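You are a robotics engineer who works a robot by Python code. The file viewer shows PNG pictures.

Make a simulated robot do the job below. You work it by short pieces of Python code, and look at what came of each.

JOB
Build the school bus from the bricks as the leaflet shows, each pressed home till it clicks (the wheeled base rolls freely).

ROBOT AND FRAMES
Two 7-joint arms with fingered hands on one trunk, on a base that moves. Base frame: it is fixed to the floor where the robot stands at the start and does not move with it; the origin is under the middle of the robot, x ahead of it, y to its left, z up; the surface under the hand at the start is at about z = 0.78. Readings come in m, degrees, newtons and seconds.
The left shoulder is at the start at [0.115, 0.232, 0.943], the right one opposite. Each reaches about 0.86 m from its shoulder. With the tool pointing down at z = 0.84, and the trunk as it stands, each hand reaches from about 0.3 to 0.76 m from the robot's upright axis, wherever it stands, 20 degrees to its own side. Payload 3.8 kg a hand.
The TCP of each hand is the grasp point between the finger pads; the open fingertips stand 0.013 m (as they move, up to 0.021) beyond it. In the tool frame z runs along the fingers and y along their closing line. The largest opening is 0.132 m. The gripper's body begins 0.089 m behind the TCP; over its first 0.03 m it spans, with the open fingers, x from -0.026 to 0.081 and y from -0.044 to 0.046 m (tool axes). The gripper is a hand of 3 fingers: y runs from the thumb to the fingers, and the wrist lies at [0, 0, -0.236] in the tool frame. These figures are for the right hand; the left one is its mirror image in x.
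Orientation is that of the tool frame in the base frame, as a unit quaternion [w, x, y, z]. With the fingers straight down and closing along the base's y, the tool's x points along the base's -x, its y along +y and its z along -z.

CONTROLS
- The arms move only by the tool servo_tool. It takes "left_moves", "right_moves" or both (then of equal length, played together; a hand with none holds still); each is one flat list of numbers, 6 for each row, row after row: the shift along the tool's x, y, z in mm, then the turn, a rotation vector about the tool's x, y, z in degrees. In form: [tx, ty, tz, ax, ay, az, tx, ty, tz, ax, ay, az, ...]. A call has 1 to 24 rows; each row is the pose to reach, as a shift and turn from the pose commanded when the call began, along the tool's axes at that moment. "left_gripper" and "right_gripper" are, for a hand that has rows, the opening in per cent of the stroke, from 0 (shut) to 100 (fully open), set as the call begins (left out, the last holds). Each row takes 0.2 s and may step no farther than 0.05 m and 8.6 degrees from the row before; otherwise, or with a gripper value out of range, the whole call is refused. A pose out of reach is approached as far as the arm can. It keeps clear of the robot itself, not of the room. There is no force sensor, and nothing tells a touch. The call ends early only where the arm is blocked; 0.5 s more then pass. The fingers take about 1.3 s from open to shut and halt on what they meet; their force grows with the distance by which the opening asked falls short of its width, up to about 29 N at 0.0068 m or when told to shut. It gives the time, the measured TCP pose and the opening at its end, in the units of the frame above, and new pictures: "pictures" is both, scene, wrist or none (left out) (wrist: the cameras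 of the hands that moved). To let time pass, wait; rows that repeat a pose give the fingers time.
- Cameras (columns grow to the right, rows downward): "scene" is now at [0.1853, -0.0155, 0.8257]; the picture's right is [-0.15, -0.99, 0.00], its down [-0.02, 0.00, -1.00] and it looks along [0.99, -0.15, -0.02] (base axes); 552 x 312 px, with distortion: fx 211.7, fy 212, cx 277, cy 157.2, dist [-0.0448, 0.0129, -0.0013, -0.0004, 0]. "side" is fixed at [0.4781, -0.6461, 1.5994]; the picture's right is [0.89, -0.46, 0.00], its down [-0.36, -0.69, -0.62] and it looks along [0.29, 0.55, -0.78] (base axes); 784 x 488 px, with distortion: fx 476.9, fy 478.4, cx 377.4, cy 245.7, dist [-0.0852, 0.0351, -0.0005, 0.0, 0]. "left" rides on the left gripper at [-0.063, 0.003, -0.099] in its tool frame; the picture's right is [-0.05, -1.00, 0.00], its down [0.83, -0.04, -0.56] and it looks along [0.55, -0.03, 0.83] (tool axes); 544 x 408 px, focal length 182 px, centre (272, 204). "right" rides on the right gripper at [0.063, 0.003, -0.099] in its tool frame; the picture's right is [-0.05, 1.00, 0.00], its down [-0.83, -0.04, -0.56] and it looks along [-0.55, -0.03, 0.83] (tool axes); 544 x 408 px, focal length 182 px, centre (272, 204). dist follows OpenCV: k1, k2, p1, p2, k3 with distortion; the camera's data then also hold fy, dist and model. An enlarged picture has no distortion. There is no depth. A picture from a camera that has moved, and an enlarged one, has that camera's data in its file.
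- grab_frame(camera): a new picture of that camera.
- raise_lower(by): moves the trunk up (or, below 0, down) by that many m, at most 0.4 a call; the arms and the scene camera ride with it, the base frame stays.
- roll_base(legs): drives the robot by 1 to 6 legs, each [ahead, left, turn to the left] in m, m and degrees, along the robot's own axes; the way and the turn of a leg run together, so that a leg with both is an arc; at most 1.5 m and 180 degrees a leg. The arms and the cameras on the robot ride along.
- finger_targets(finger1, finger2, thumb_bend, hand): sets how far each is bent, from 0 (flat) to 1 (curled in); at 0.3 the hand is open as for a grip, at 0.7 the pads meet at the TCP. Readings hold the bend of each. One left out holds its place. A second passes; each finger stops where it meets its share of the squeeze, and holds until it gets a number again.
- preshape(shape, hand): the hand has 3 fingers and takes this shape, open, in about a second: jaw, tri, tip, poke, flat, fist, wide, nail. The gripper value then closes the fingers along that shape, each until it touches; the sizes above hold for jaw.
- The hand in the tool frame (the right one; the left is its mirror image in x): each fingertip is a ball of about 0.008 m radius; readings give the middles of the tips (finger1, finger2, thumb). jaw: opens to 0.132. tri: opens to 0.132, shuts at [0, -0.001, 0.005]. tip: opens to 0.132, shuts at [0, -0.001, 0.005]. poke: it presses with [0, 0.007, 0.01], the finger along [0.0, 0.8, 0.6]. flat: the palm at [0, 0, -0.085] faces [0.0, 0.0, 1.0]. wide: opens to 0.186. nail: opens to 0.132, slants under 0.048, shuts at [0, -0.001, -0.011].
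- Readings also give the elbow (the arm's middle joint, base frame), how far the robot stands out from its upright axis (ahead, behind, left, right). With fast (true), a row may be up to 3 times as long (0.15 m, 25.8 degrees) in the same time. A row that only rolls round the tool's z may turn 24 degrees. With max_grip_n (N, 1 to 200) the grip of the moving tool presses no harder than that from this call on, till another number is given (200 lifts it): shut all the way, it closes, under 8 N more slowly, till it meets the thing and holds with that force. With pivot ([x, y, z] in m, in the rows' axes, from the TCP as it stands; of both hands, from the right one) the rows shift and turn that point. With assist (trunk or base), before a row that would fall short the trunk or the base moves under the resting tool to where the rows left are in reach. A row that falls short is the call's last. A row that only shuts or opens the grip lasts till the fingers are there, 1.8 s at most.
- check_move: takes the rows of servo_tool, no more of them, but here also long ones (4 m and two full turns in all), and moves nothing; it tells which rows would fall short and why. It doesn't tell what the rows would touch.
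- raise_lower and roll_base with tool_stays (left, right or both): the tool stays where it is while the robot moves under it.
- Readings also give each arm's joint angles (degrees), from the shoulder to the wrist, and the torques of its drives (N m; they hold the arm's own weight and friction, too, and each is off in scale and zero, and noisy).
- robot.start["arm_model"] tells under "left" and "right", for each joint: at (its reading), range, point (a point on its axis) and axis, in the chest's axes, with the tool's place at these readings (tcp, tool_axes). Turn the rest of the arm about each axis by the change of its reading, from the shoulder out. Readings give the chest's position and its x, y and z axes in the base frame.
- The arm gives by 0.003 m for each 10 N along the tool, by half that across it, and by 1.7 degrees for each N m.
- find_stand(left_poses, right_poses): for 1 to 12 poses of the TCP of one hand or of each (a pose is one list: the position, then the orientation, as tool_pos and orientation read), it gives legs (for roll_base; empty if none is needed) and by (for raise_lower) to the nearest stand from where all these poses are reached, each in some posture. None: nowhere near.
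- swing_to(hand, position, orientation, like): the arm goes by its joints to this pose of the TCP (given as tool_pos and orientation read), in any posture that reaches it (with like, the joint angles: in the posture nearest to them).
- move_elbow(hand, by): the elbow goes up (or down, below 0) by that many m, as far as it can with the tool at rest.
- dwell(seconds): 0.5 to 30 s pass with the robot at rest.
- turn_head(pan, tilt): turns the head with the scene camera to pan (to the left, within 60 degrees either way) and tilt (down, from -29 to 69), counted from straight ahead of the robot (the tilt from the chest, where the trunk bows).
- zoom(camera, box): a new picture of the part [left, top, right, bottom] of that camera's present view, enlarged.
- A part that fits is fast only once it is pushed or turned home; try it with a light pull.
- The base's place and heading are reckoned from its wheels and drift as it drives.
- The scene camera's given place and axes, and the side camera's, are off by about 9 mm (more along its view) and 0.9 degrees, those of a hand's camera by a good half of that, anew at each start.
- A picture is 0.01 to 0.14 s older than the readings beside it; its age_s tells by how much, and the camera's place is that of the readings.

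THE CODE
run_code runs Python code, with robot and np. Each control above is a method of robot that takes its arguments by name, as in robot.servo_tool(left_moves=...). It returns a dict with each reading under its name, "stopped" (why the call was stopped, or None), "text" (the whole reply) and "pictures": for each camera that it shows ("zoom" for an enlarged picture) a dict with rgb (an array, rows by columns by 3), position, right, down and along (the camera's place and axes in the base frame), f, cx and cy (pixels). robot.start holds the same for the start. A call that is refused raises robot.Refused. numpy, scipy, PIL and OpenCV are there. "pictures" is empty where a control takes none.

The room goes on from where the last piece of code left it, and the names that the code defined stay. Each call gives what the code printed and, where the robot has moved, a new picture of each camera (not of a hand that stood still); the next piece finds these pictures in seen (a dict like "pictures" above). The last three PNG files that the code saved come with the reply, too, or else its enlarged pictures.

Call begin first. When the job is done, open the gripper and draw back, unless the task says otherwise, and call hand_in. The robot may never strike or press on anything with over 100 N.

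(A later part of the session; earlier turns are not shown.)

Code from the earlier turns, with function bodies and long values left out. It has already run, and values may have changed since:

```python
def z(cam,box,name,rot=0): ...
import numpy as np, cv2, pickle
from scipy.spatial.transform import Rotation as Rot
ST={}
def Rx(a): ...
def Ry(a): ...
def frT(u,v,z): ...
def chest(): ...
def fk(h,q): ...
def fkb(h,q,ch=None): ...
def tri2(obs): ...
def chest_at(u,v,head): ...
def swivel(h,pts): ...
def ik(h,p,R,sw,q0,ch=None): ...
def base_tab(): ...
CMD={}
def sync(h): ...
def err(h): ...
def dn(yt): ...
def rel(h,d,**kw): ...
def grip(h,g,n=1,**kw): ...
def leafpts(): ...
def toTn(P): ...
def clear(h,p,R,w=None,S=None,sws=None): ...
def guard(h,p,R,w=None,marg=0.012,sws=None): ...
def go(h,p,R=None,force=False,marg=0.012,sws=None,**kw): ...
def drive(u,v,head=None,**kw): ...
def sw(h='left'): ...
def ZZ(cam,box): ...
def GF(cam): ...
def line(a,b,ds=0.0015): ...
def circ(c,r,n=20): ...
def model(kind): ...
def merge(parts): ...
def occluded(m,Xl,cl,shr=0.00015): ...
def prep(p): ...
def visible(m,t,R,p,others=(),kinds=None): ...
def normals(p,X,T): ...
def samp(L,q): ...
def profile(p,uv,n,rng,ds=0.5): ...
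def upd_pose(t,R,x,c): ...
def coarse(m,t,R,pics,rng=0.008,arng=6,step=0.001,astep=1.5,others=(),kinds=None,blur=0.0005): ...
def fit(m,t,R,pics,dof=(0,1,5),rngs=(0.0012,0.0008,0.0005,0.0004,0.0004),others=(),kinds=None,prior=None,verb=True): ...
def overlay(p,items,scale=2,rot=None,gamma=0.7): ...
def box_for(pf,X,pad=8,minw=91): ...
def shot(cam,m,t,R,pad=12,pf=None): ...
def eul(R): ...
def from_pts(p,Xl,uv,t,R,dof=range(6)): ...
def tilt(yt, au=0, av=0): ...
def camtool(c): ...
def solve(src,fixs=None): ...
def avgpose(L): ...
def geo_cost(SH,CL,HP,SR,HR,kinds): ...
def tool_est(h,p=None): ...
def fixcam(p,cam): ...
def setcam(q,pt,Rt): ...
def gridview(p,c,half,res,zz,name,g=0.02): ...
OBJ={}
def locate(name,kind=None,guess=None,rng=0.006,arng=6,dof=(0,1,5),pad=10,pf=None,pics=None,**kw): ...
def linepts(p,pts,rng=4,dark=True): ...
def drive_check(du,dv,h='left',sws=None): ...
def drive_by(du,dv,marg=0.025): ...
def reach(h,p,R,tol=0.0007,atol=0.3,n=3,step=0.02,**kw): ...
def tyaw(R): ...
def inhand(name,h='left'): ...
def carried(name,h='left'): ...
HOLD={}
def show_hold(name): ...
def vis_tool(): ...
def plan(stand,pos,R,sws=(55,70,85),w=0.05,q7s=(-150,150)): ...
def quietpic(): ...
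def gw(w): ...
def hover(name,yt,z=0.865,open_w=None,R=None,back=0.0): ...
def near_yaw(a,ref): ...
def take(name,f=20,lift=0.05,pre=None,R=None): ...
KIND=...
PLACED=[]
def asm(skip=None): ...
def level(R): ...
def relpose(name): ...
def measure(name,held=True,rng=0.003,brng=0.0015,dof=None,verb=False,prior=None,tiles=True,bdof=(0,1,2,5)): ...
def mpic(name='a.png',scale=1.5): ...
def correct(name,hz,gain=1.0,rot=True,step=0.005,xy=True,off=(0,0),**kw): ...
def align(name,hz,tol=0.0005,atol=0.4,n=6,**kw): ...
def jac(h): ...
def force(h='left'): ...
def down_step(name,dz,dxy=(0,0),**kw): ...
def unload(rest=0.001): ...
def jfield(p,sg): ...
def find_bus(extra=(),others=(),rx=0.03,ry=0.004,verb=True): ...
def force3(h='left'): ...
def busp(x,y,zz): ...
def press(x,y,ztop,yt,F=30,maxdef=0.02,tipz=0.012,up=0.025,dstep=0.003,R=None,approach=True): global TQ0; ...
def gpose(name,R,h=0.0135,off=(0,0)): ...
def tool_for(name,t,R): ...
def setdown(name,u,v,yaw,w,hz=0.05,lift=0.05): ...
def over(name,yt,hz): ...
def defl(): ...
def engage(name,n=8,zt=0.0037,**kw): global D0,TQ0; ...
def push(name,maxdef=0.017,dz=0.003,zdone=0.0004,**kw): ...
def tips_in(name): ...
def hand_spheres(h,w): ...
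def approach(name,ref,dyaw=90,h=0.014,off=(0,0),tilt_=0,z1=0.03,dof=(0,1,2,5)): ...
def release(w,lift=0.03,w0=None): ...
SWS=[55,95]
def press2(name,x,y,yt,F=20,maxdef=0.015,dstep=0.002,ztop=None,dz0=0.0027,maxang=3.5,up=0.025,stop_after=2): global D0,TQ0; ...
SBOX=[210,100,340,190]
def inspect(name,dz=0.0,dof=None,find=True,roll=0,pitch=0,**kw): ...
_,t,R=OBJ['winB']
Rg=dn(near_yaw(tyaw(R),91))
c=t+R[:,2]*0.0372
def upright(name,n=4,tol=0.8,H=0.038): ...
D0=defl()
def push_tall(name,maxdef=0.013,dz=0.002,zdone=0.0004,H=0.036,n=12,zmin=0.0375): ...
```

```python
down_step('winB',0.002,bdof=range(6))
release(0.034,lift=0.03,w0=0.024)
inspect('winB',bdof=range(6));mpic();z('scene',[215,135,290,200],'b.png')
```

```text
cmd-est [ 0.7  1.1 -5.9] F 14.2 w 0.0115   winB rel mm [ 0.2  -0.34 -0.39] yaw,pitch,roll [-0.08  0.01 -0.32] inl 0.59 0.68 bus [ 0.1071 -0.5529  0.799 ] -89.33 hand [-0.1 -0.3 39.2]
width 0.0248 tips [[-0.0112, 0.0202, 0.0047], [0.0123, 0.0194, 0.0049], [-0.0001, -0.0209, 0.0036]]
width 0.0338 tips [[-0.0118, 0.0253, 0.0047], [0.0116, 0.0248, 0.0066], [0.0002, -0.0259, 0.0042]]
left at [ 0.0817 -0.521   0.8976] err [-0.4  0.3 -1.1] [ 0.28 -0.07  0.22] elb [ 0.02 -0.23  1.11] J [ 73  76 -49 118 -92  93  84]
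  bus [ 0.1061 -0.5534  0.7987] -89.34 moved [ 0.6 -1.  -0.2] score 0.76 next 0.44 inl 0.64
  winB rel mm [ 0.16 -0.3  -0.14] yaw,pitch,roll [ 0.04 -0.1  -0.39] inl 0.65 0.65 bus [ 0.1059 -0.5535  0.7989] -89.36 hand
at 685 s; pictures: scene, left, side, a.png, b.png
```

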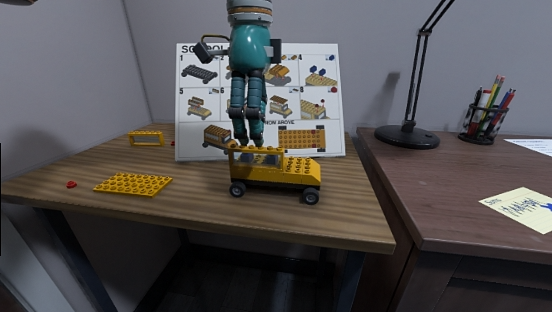

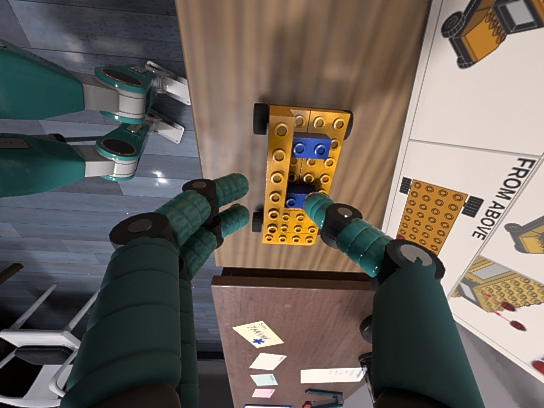

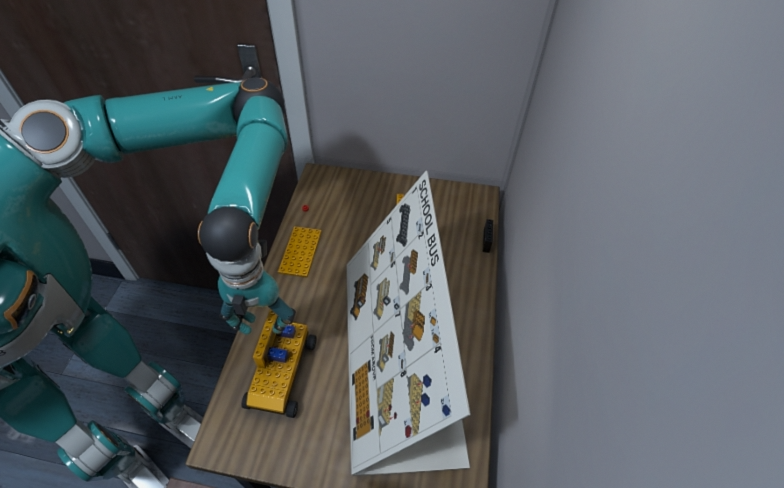

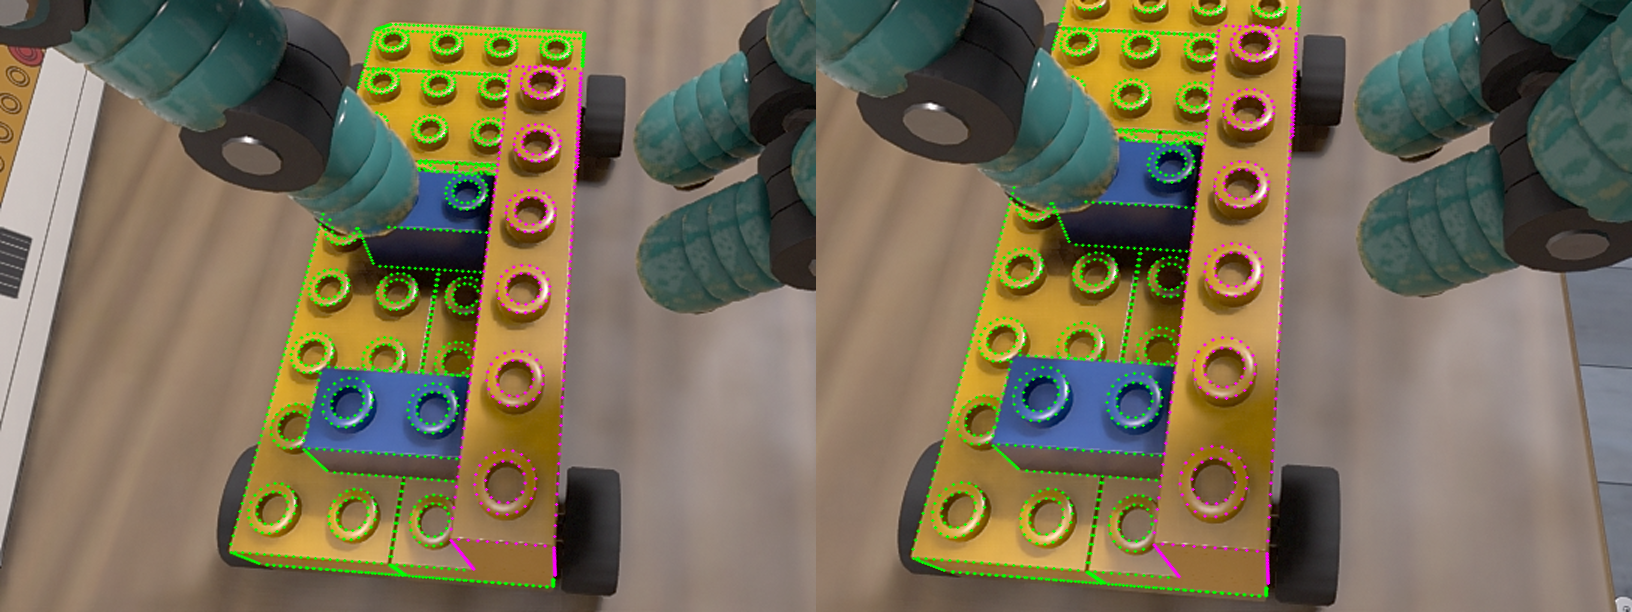

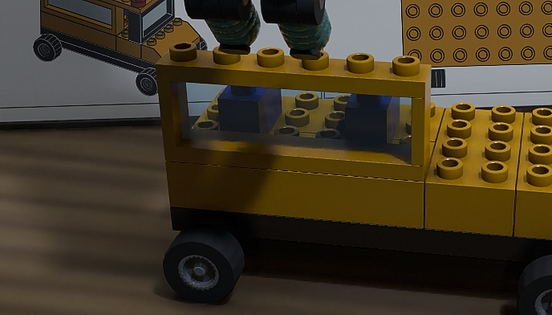

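```python
PLACED.append('winB')
go('left',frT(0.08,-0.50,0.93),dn(92),sws=SWS,grip=gw(0.032))
go('left',frT(0.10,-0.38,0.92),dn(95),sws=SWS)
SWS=[45,75]
go('left',frT(0.15,-0.18,0.89),dn(98),sws=SWS);print(sw())
go('left',frT(0.258,-0.145,0.875),dn(98),sws=SWS,hold=2);print(sw())
locate('winA',rng=0.008,dof=(0,1,5))
approach('winA',98,dyaw=0,h=0.0368,z1=0.025).save('b.png')
```

```text
left at [ 0.0806 -0.499   0.9275] err [ 1.1  0.5 -2.5] [ 0.05  0.15 -0.02] elb [ 0.   -0.21  1.14] J [ 74  81 -46 120 -87  94  83]
left at [ 0.0996 -0.3787  0.9191] err [ 0.5  1.3 -0.9] [ 0.31 -0.09 -0.15] elb [-0.07 -0.14  1.2 ] J [ 60 103 -45 119 -81  80  66]
left at [ 0.1504 -0.1821  0.8881] err [-0.9 -1.9 -1.9] [-0.12  0.2  -0.27] elb [-0.12 -0.12  1.25] J [ 47 116 -57  94 -65  63  25]
54.0
left at [ 0.2592 -0.1444  0.8753] err [ 1.3 -0.2  0.3] [ 0.12 -0.2   0.24] elb [-0.04 -0.16  1.16] J [ 61  92 -55  55 -77  80  11]
74.1
fit win n 367/498 med 0.16 inl 0.72 sd(mm,mrad) [0.03 0.04 0.95]
   winA [ 0.2604 -0.1457  0.7793] [-82.49   0.     0.  ]
fit win n 390/498 med 0.17 inl 0.74 sd(mm,mrad) [0.03 0.07 0.17 0.88]
   winA [ 0.2604 -0.1457  0.7793] [-82.5   0.    0. ]
left at [ 0.2614 -0.1456  0.845 ] off [ 0.8 -0.5 -1.1] 0.2 n 1 elb [-0.03 -0.17  1.14] J [ 59  89 -56  52 -77  78   9]
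fit win n 352/428 med 0.18 inl 0.80 sd(mm,mrad) [0.04 0.07 0.14 0.87]
   winA [ 0.2607 -0.1455  0.7795] [-82.44   0.     0.  ]
left at [ 0.2603 -0.1455  0.8212] off [-0.4  0.2 -0. ] 0.27 n 1 elb [-0.03 -0.17  1.13] J [ 58  87 -56  51 -77  75   9]
fit win n 417/494 med 0.16 inl 0.82 sd(mm,mrad) [0.03 0.06 0.11 0.75]
   winA [ 0.2605 -0.1457  0.7793] [-82.41   0.     0.  ]
tips [array([-12.7, -25. ,  37.1]), array([ 11.7, -24.1,  37. ]), array([-0.5, 25.1, 37.9])] cmd-est [-0.6 -0.4  0.6]
at 693 s; pictures: scene, left, side, b.png
```

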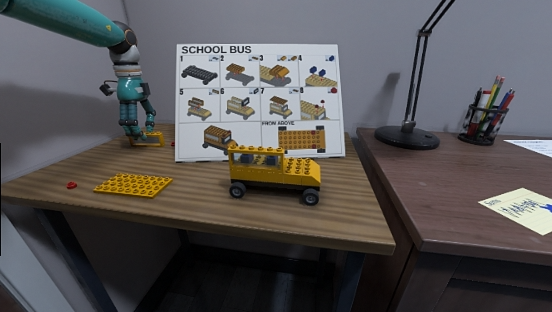

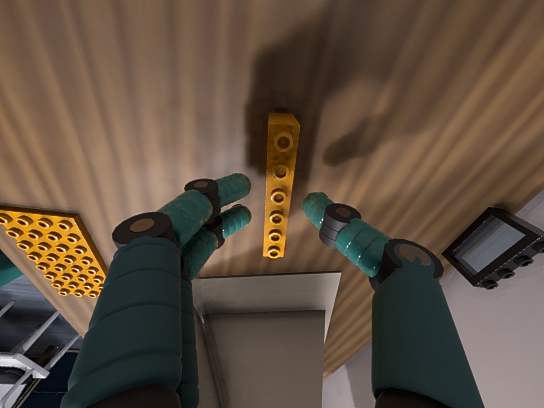

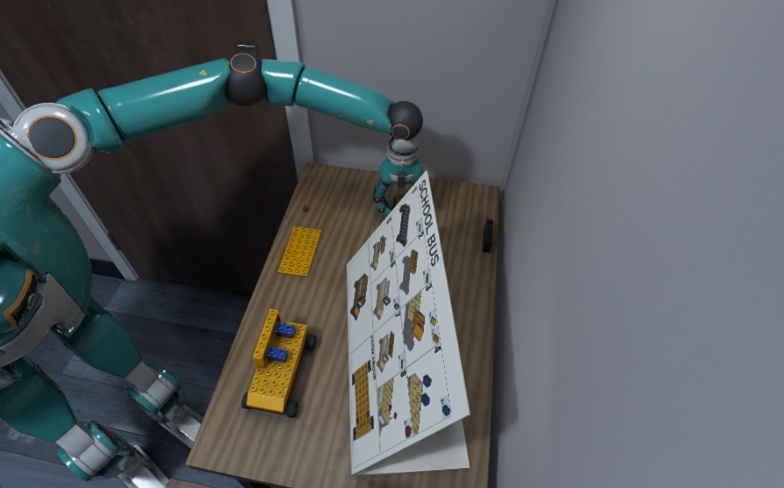

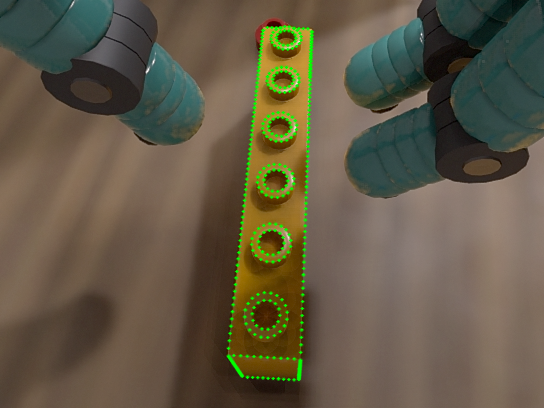

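```python
import inspect as _ins
im=take('winA',f=9,lift=0.05,pre=0.022)
grip('left',0,n=2,max_grip_n=16)
carried('winA')
im2=locate('winA',rng=0.003,arng=4.5,dof=range(6));inhand('winA');show_hold('winA')
print(type(im2), ST['left_width'])
from PIL import Image
(im2 if isinstance(im2,Image.Image) else Image.fromarray(im2)).save('a.png')
```

```text
width 0.021 tips [[-0.0122, 0.0179, 0.0038], [0.0118, 0.0172, 0.0045], [0.0002, -0.017, 0.0026]]
width 0.0124 tips [[-0.0126, 0.0132, 0.0056], [0.0115, 0.0141, 0.0055], [0.0002, -0.0135, 0.0037]]
   in hand winA [ 0.3 -0.1 42.3] [-179.81    0.15   -0.13]
left at [ 0.2599 -0.1461  0.8714] err [-0.1  0.1 -0.5] [-0.32 -0.25  0.08] elb [-0.04 -0.16  1.15] J [ 61  91 -55  54 -78  80  10]
width 0.0124
fit win n 304/388 med 0.16 inl 0.76 sd(mm,mrad) [0.12 0.13 0.12 2.53 2.88 0.92]
   winA [ 0.2606 -0.1468  0.8306] [-83.03   0.32   1.64]
   in hand winA [ 0.2 -0.4 41.9] [179.61   0.44   1.52]
width 0.0115 tips [[-0.0126, 0.0132, 0.0056], [0.0115, 0.0141, 0.0055], [0.0002, -0.0135, 0.0037]]
fit win n 292/385 med 0.17 inl 0.75 sd(mm,mrad) [0.14 0.12 0.13 2.41 3.34 1.  ]
   winA [ 0.2609 -0.1469  0.8305] [-82.7   -0.07   1.74]
   in hand winA [ 0.4 -0.7 41.8] [179.94   0.06   1.62]
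<class 'PIL.Image.Image'> 0.0115
at 699 s; pictures: scene, left, side, a.png
```

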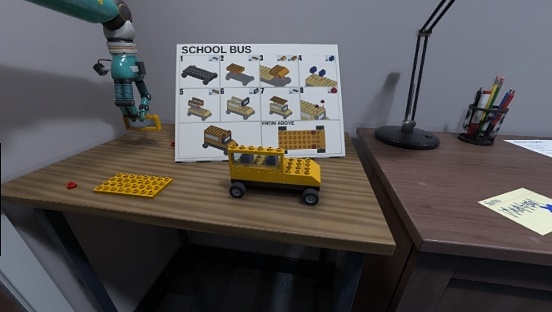

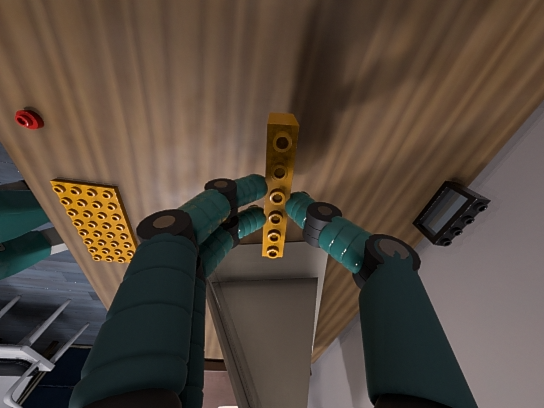

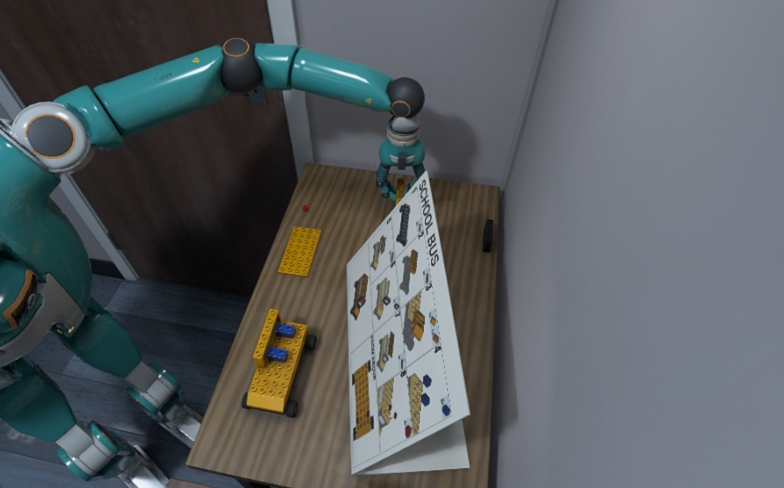

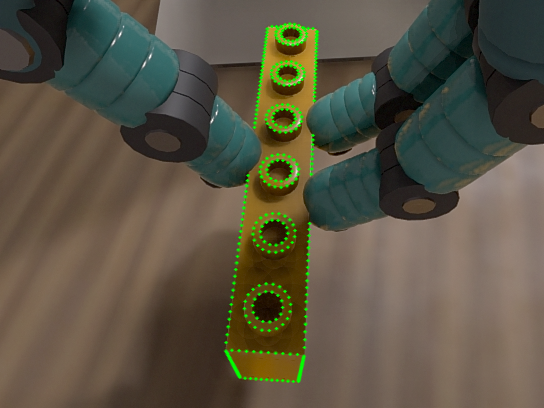

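```python
go('left',frT(0.15,-0.18,0.93),dn(85),sws=[45,80])
go('left',frT(0.09,-0.30,0.94),dn(20),sws=[50,90])
SWS=[55,95]
go('left',frT(0.10,-0.42,0.95),dn(-50),sws=SWS)
go('left',frT(0.12,-0.50,0.95),dn(-90),sws=SWS)
print(sw())
over('winA',-90,0.05)
measure('winA')
mpic()
```

```text
left at [ 0.1526 -0.1811  0.9276] err [ 1.4 -2.4 -2.4] [ 0.14 -0.31  0.06] elb [-0.13 -0.13  1.27] J [ 50 118 -56  94 -64  68  12]
left at [ 0.091  -0.3013  0.9401] err [ 0.  -1.7  0.1] [ 0.32 -0.16 -0.11] elb [-0.13 -0.13  1.27] J [ 57 120 -50 118 -71  70 -26]
left at [ 0.1011 -0.4199  0.9487] err [ 0.9 -0.6 -1.3] [ 0.09 -0.4  -0.04] elb [-0.04 -0.16  1.19] J [ 68  96 -43 118 -81  89 -73]
left at [ 0.1203 -0.4998  0.9501] err [ 0.3 -0.1  0.1] [ 0.15 -0.05  0.03] elb [ 0.01 -0.23  1.14] J [  77   78  -45  110  -87   99 -106]
95.8
left at [ 0.1292 -0.52    0.9223] err [ 0.8  1.4 -0.2] [ 0.03 -0.09  0.1 ] elb [ 0.02 -0.24  1.12] J [  76   74  -48  108  -92   96 -103]
  bus [ 0.107  -0.5526  0.7986] -89.4 moved [-0.9  1.1 -0.3] score 0.65 next 0.37 inl 0.59
  winA rel mm [-0.4  -0.5  50.48] yaw,pitch,roll [ 0.46 -0.02  0.11] inl 0.62 0.71 bus [ 0.1071 -0.5526  0.7986] -89.39 hand [ 0.3 -0.3 41.8]
at 709 s; pictures: scene, left, side, a.png
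```

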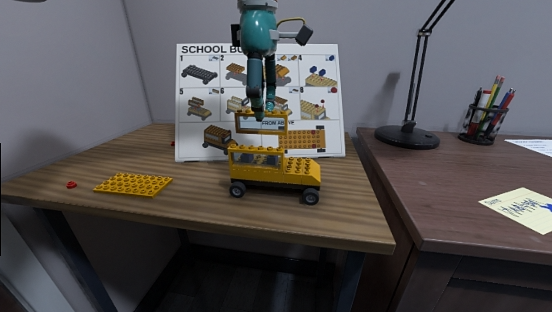

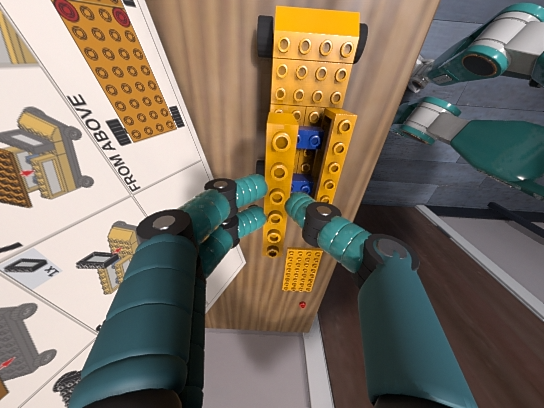

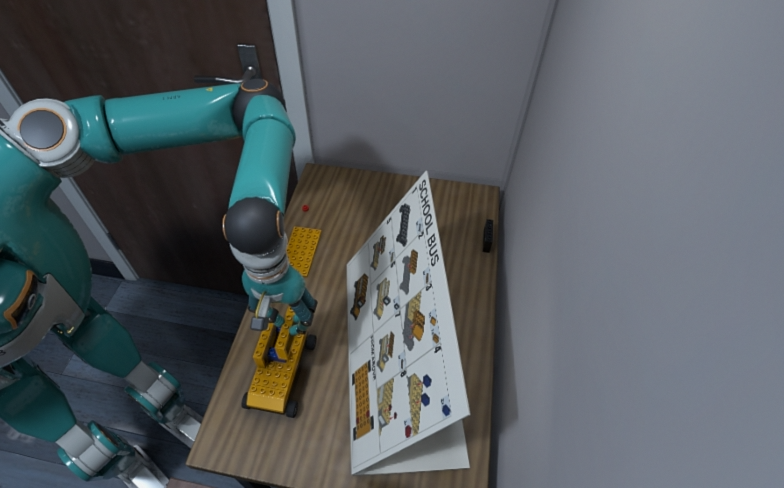

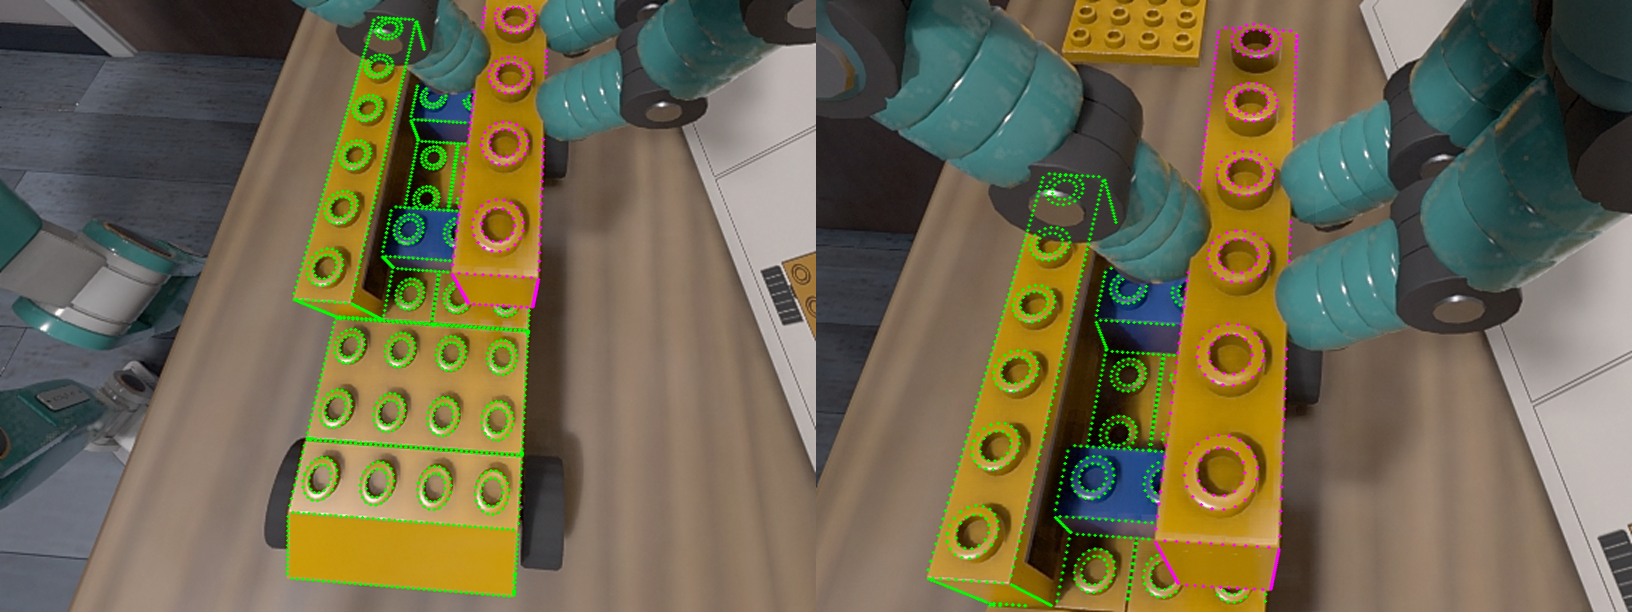

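```python
correct('winA',0.03,off=(0,0.003));measure('winA')
correct('winA',0.016,off=(0,0.003));measure('winA')
correct('winA',0.0075,off=(0,0.0015));measure('winA')
mpic()
z('scene',SBOX,'b.png')
```

```text
winA rel mm [-1.01  4.47 29.07] yaw,pitch,roll [-0.13  0.01  0.13] inl 0.62 0.74 bus [ 0.1077 -0.5527  0.7989] -89.41 hand [ 0.3 -0.2 41.9]
  winA rel mm [ 0.29  2.52 14.93] yaw,pitch,roll [-0.17  0.07  0.26] inl 0.61 0.75 bus [ 0.1075 -0.5526  0.7983] -89.32 hand [ 0.4 -0.2 41.9]
  winA rel mm [1.71 0.53 9.16] yaw,pitch,roll [-0.12  0.03 -0.3 ] inl 0.60 0.71 bus [ 0.1075 -0.5529  0.7986] -89.31 hand [ 0.4 -0.2 42. ]
at 712 s; pictures: scene, left, side, a.png, b.png
```

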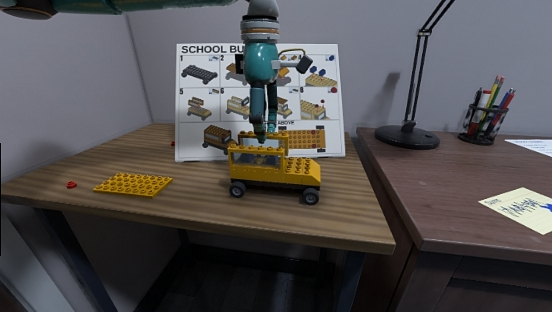

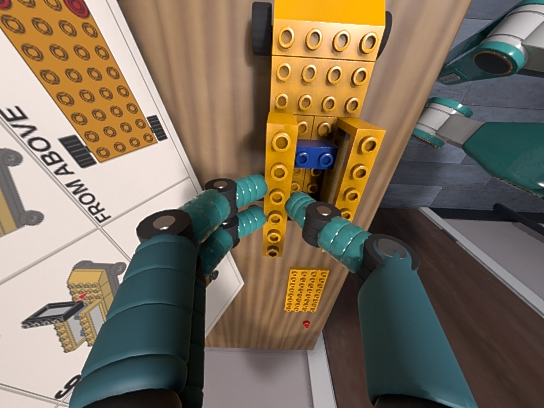

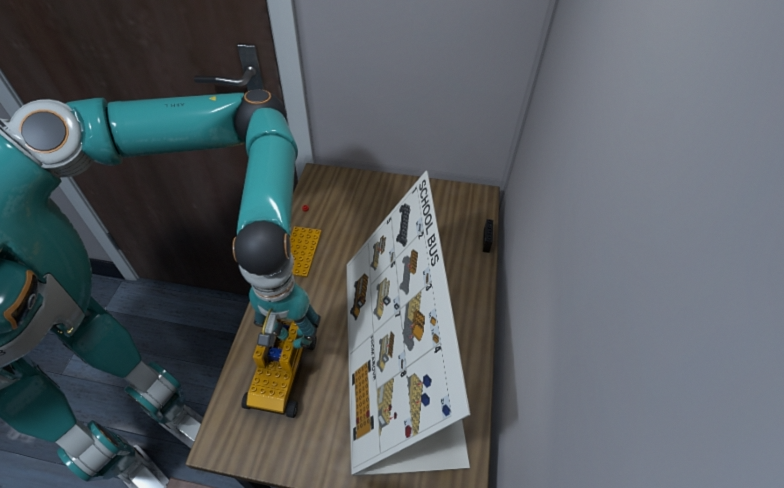

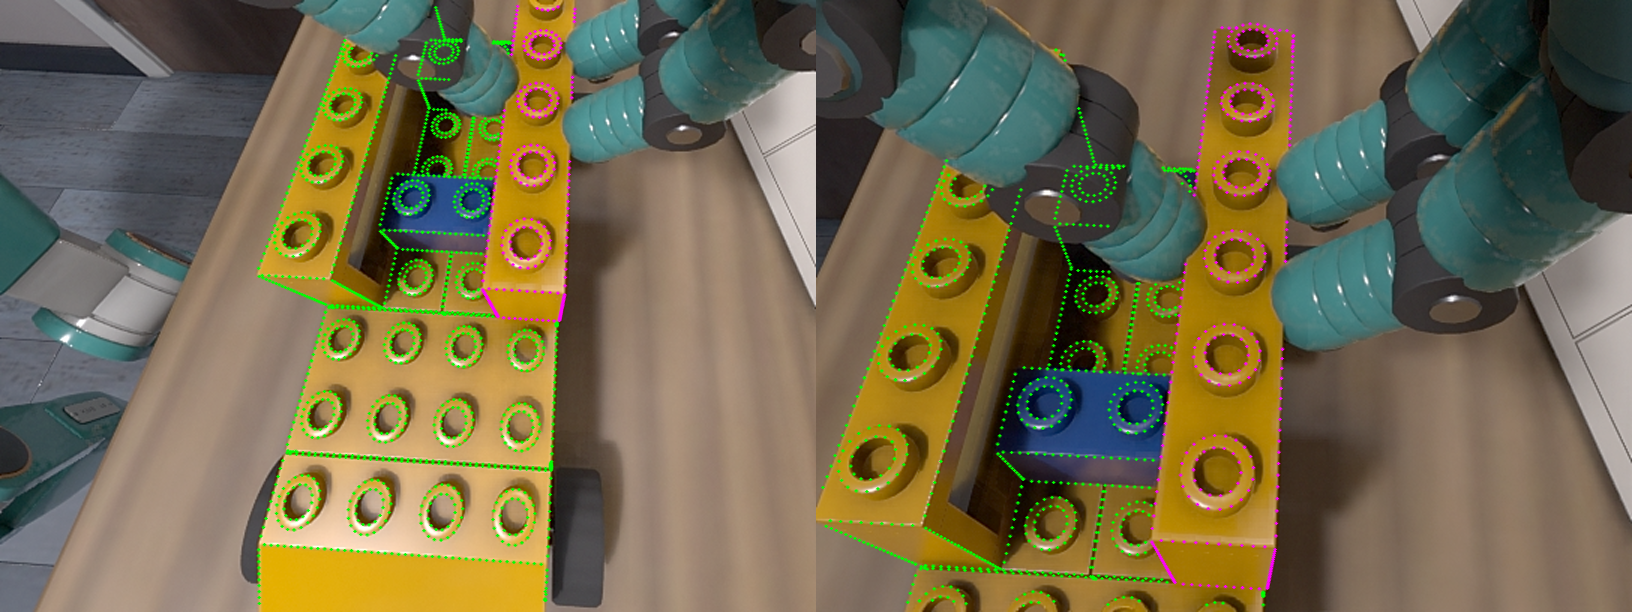

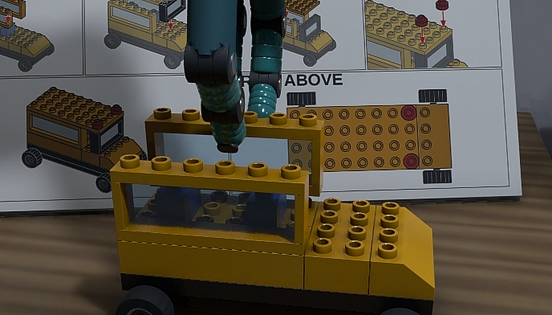

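```python
correct('winA',0.0075,off=(0,0.0003));measure('winA')
ok=engage('winA');print(ok)
mpic()
```

```text
winA rel mm [-1.03  1.09  6.92] yaw,pitch,roll [0.21 0.05 0.  ] inl 0.61 0.73 bus [ 0.1077 -0.5532  0.7984] -89.37 hand [ 0.3 -0.2 41.9]
cmd-est [-1.6 -0.2  0.5] F -0.4 w 0.0111   winA rel mm [-0.04  0.36  5.4 ] yaw,pitch,roll [0.21 0.13 0.05] inl 0.58 0.73 bus [ 0.1075 -0.5523  0.7986] -89.34 hand [ 0.4 -0.2 42. ]
cmd-est [-1.5 -0.7  1.1] F 2.4 w 0.0111   winA rel mm [-0.34  0.11  3.54] yaw,pitch,roll [0.04 0.35 0.92] inl 0.59 0.76 bus [ 0.1076 -0.5522  0.7986] -89.3 hand [ 0.6  0.2 41.7]
engaged
True
at 715 s; pictures: scene, left, side, a.png
```

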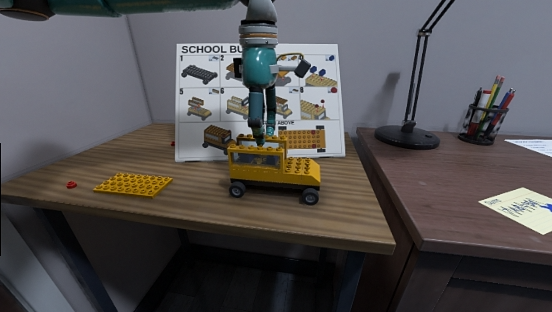

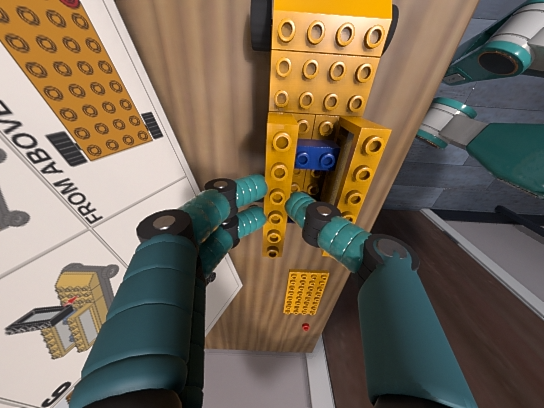

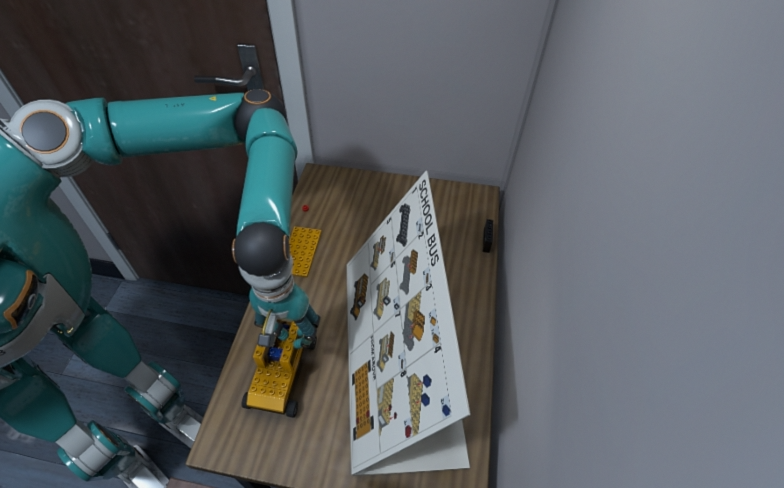

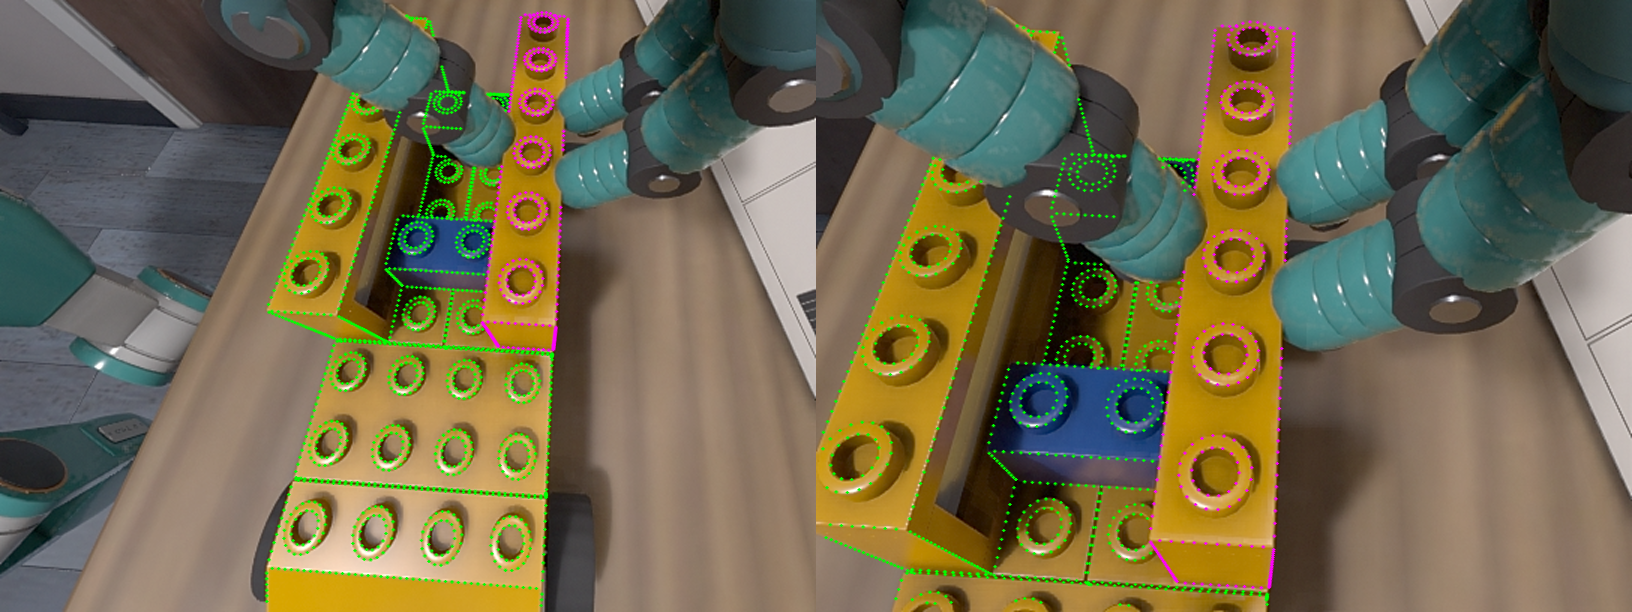

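```python
ok=push_tall('winA',n=8,zmin=0.038);print(ok)
mpic()
```

```text
cmd-est [-1.5 -0.7 -0.9] F 2.9 w 0.0112   winA rel mm [-0.36  0.08  3.4 ] yaw,pitch,roll [0.09 0.23 1.22] inl 0.60 0.74 bus [ 0.1075 -0.5521  0.7988] -89.39 hand [ 0.6  0.3 41.6]
cmd-est [-0.6 -0.9 -2.4] F 6.5 w 0.011   winA rel mm [-0.35  0.11  3.21] yaw,pitch,roll [0.06 0.23 1.11] inl 0.60 0.74 bus [ 0.1071 -0.5524  0.799 ] -89.42 hand [ 0.7  0.2 41.1]
cmd-est [ 0.2  1.2 -3.4] F 9.5 w 0.0111   winA rel mm [-0.33  0.17  3.04] yaw,pitch,roll [0.   0.25 0.46] inl 0.60 0.75 bus [ 0.1078 -0.5546  0.7986] -89.36 hand [ 0.7 -0.3 40.7]
cmd-est [ 0.2  1.1 -5. ] F 11.2 w 0.0112   winA rel mm [-0.36  0.14  2.89] yaw,pitch,roll [0.03 0.26 0.27] inl 0.61 0.74 bus [ 0.1076 -0.5546  0.7986] -89.35 hand [ 0.8 -0.4 40.5]
cmd-est [-0.   0.4 -5.6] F 15.6 w 0.0117   winA rel mm [-0.33  0.2   2.83] yaw,pitch,roll [-0.04  0.3   0.45] inl 0.61 0.74 bus [ 0.1073 -0.5538  0.7982] -89.32 hand [ 0.8 -0.4 39.6]
cmd-est [-0.4  0.8 -7.9] F 17.1 w 0.0119   winA rel mm [-0.36  0.17  2.62] yaw,pitch,roll [-0.01  0.31 -0.05] inl 0.62 0.77 bus [ 0.1074 -0.5539  0.7991] -89.31 hand [ 0.8 -0.8 39.1]
cmd-est [-0.3  0.2 -6.5] F 13.2 w 0.0124   winA rel mm [-0.33  0.12  0.09] yaw,pitch,roll [-0.03  0.22 -1.17] inl 0.63 0.76 bus [ 0.107  -0.5536  0.7985] -89.37 hand [ 0.7 -0.8 38.8]
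down
True
at 721 s; pictures: scene, left, side, a.png
```

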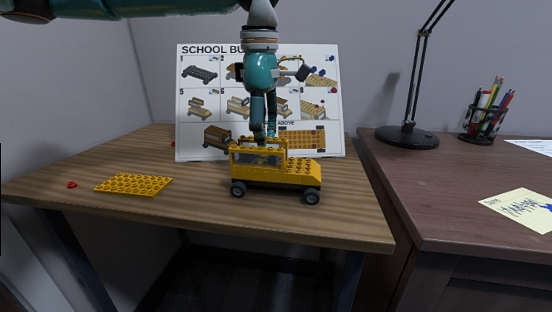

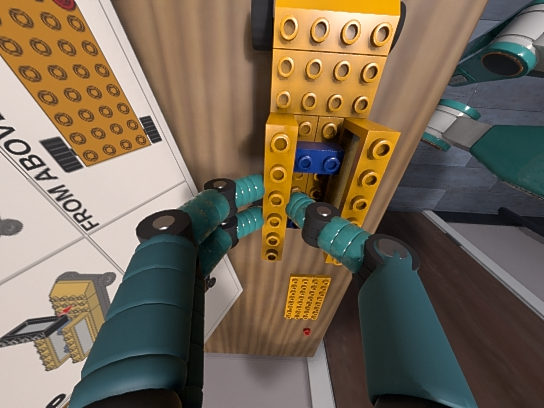

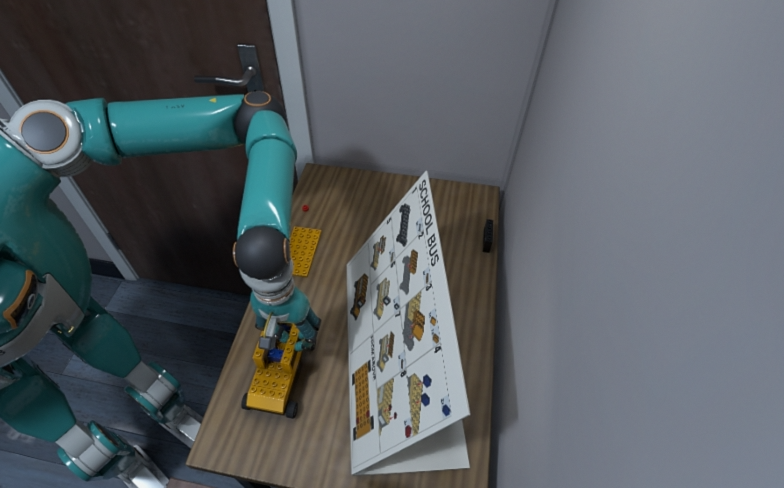

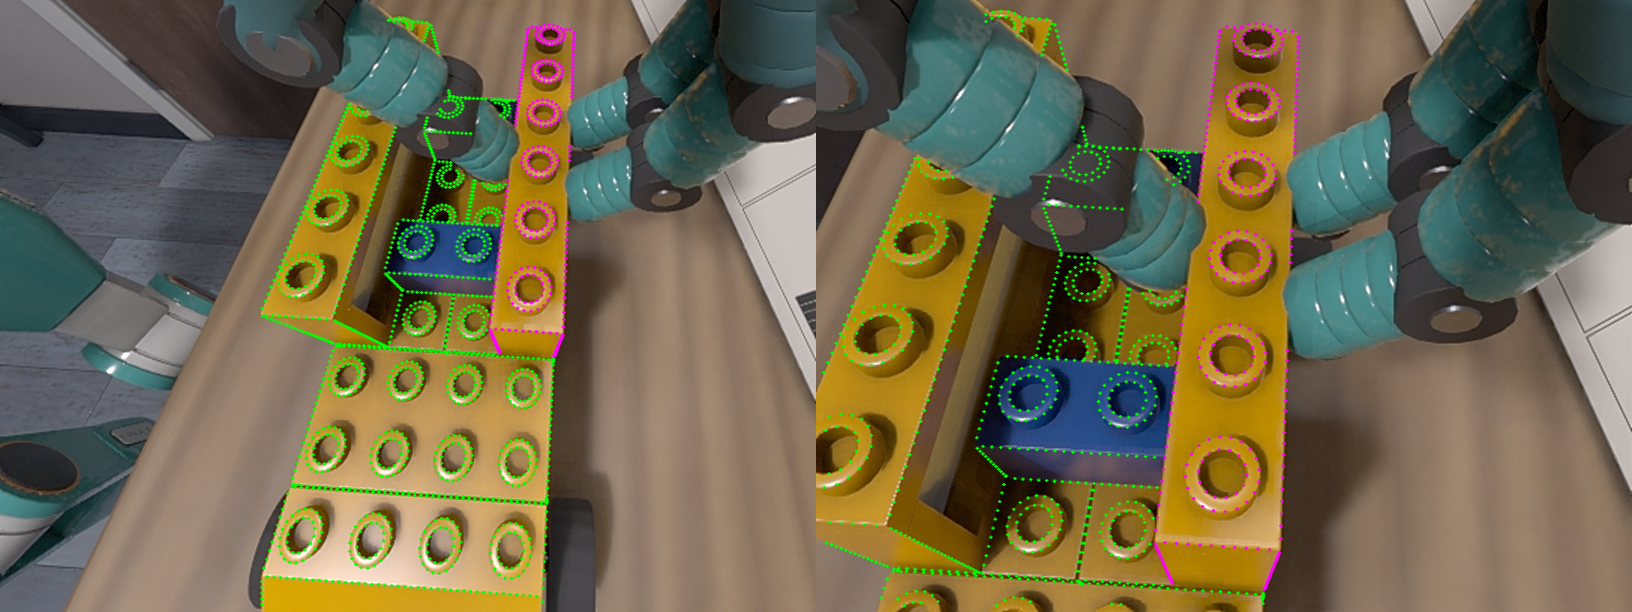

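```python
down_step('winA',0.001,(0,-0.0005),bdof=range(6))
release(0.026,lift=0.03)
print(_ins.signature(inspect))
inspect('winA',0.0)
```

```text
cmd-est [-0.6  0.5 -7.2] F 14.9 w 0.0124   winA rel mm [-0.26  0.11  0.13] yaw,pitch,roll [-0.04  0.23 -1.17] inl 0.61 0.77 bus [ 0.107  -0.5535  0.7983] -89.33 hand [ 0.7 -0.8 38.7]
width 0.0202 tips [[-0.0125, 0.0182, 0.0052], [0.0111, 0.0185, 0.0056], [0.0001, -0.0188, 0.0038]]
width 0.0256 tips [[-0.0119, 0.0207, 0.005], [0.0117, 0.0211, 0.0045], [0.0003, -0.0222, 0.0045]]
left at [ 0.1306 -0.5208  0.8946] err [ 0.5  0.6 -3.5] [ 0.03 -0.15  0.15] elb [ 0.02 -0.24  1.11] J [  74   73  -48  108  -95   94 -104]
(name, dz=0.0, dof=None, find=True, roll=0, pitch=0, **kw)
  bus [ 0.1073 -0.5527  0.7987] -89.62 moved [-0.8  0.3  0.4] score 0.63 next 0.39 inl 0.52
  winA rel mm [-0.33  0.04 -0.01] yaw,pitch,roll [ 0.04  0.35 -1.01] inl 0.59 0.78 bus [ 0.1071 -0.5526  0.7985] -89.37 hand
at 727 s; pictures: scene, left, side, 1730_zoom.png, 1732_zoom.png, 1733_zoom.png
```

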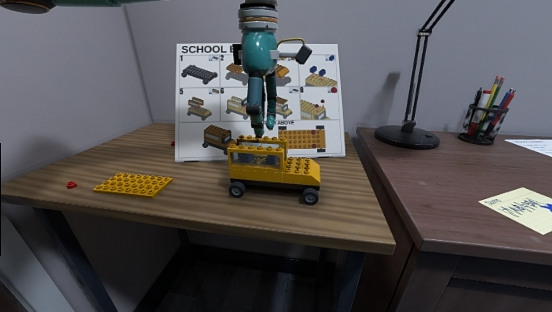

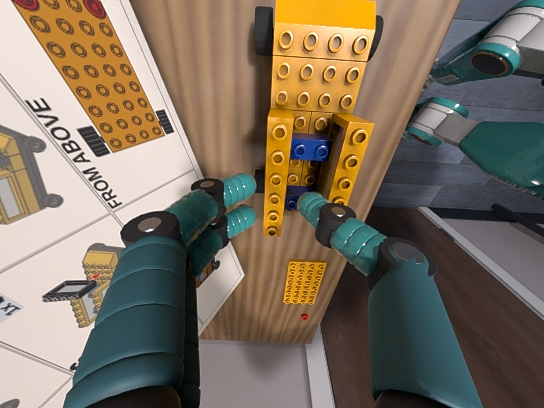

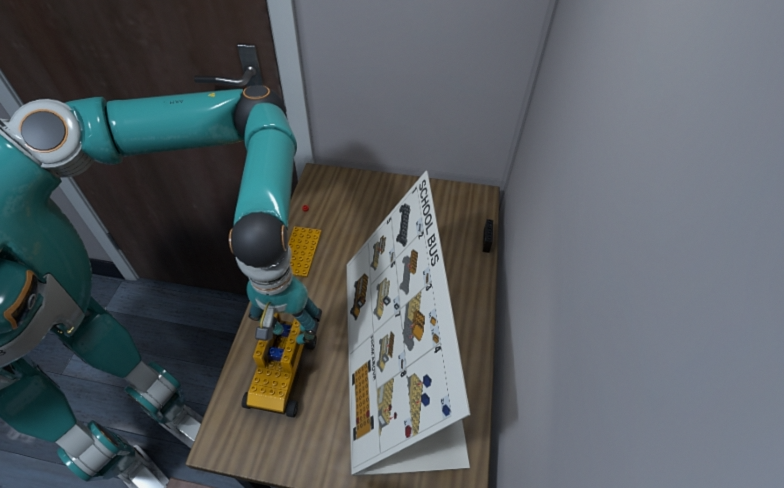

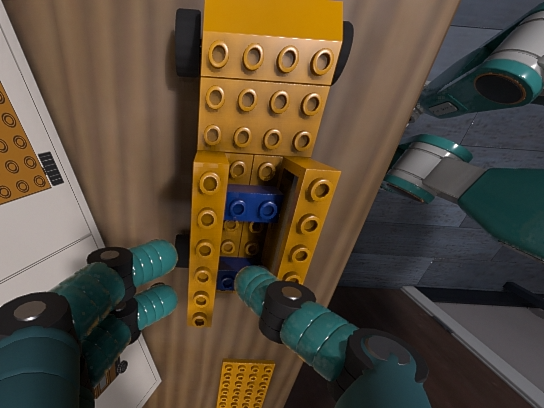

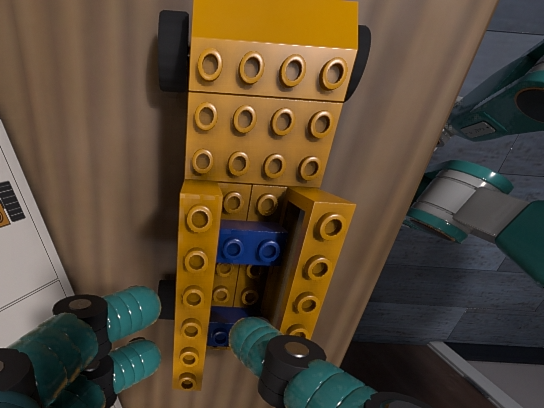

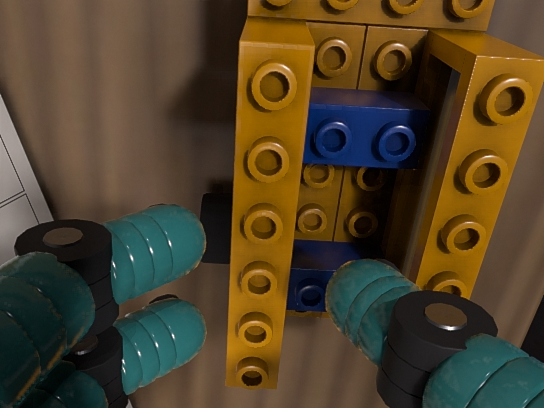

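```python
grip('left',70)
go('left',busp(-0.03,0.0,0.125),dn(-90),sws=SWS,hold=2)
inspect('winA',0.0,bdof=range(6)); mpic('a.png') if 'file' in str(_ins.signature(mpic)) else mpic()
PLACED.append('winA');PLACED.remove('winB')
inspect('winB',0.0,bdof=range(6))
PLACED.append('winB');print(PLACED)
```

```text
width 0.0912 tips [[-0.0123, 0.0543, 0.0047], [0.0121, 0.0536, 0.0052], [-0.0005, -0.0546, 0.0042]]
left at [ 0.1057 -0.5215  0.9201] err [-0.2  1.5 -3.4] [ 0.21 -0.15  0.44] elb [ 0.02 -0.24  1.12] J [  75   74  -47  112  -91   97 -100]
  bus [ 0.1068 -0.5514  0.7982] -89.57 moved [-1.2 -0.2 -0.3] score 0.65 next 0.36 inl 0.56
  winA rel mm [-0.5   0.53 -0.33] yaw,pitch,roll [ 0.06  0.33 -0.3 ] inl 0.65 0.69 bus [ 0.1066 -0.5512  0.7978] -89.35 hand 
  bus [ 0.1068 -0.5514  0.7982] -89.54 moved [0.2 0.2 0.3] score 0.67 next 0.36 inl 0.57
  winB rel mm [-0.37 -0.33 -1.18] yaw,pitch,roll [-0.04  0.45  0.56] inl 0.58 0.70 bus [ 0.1061 -0.5513  0.7983] -89.32 hand 
['b26A', 'b26B', 'b24', 'slope', 'seatB', 'seatA', 'winA', 'winB']
at 729 s; pictures: scene, left, side, a.png
```

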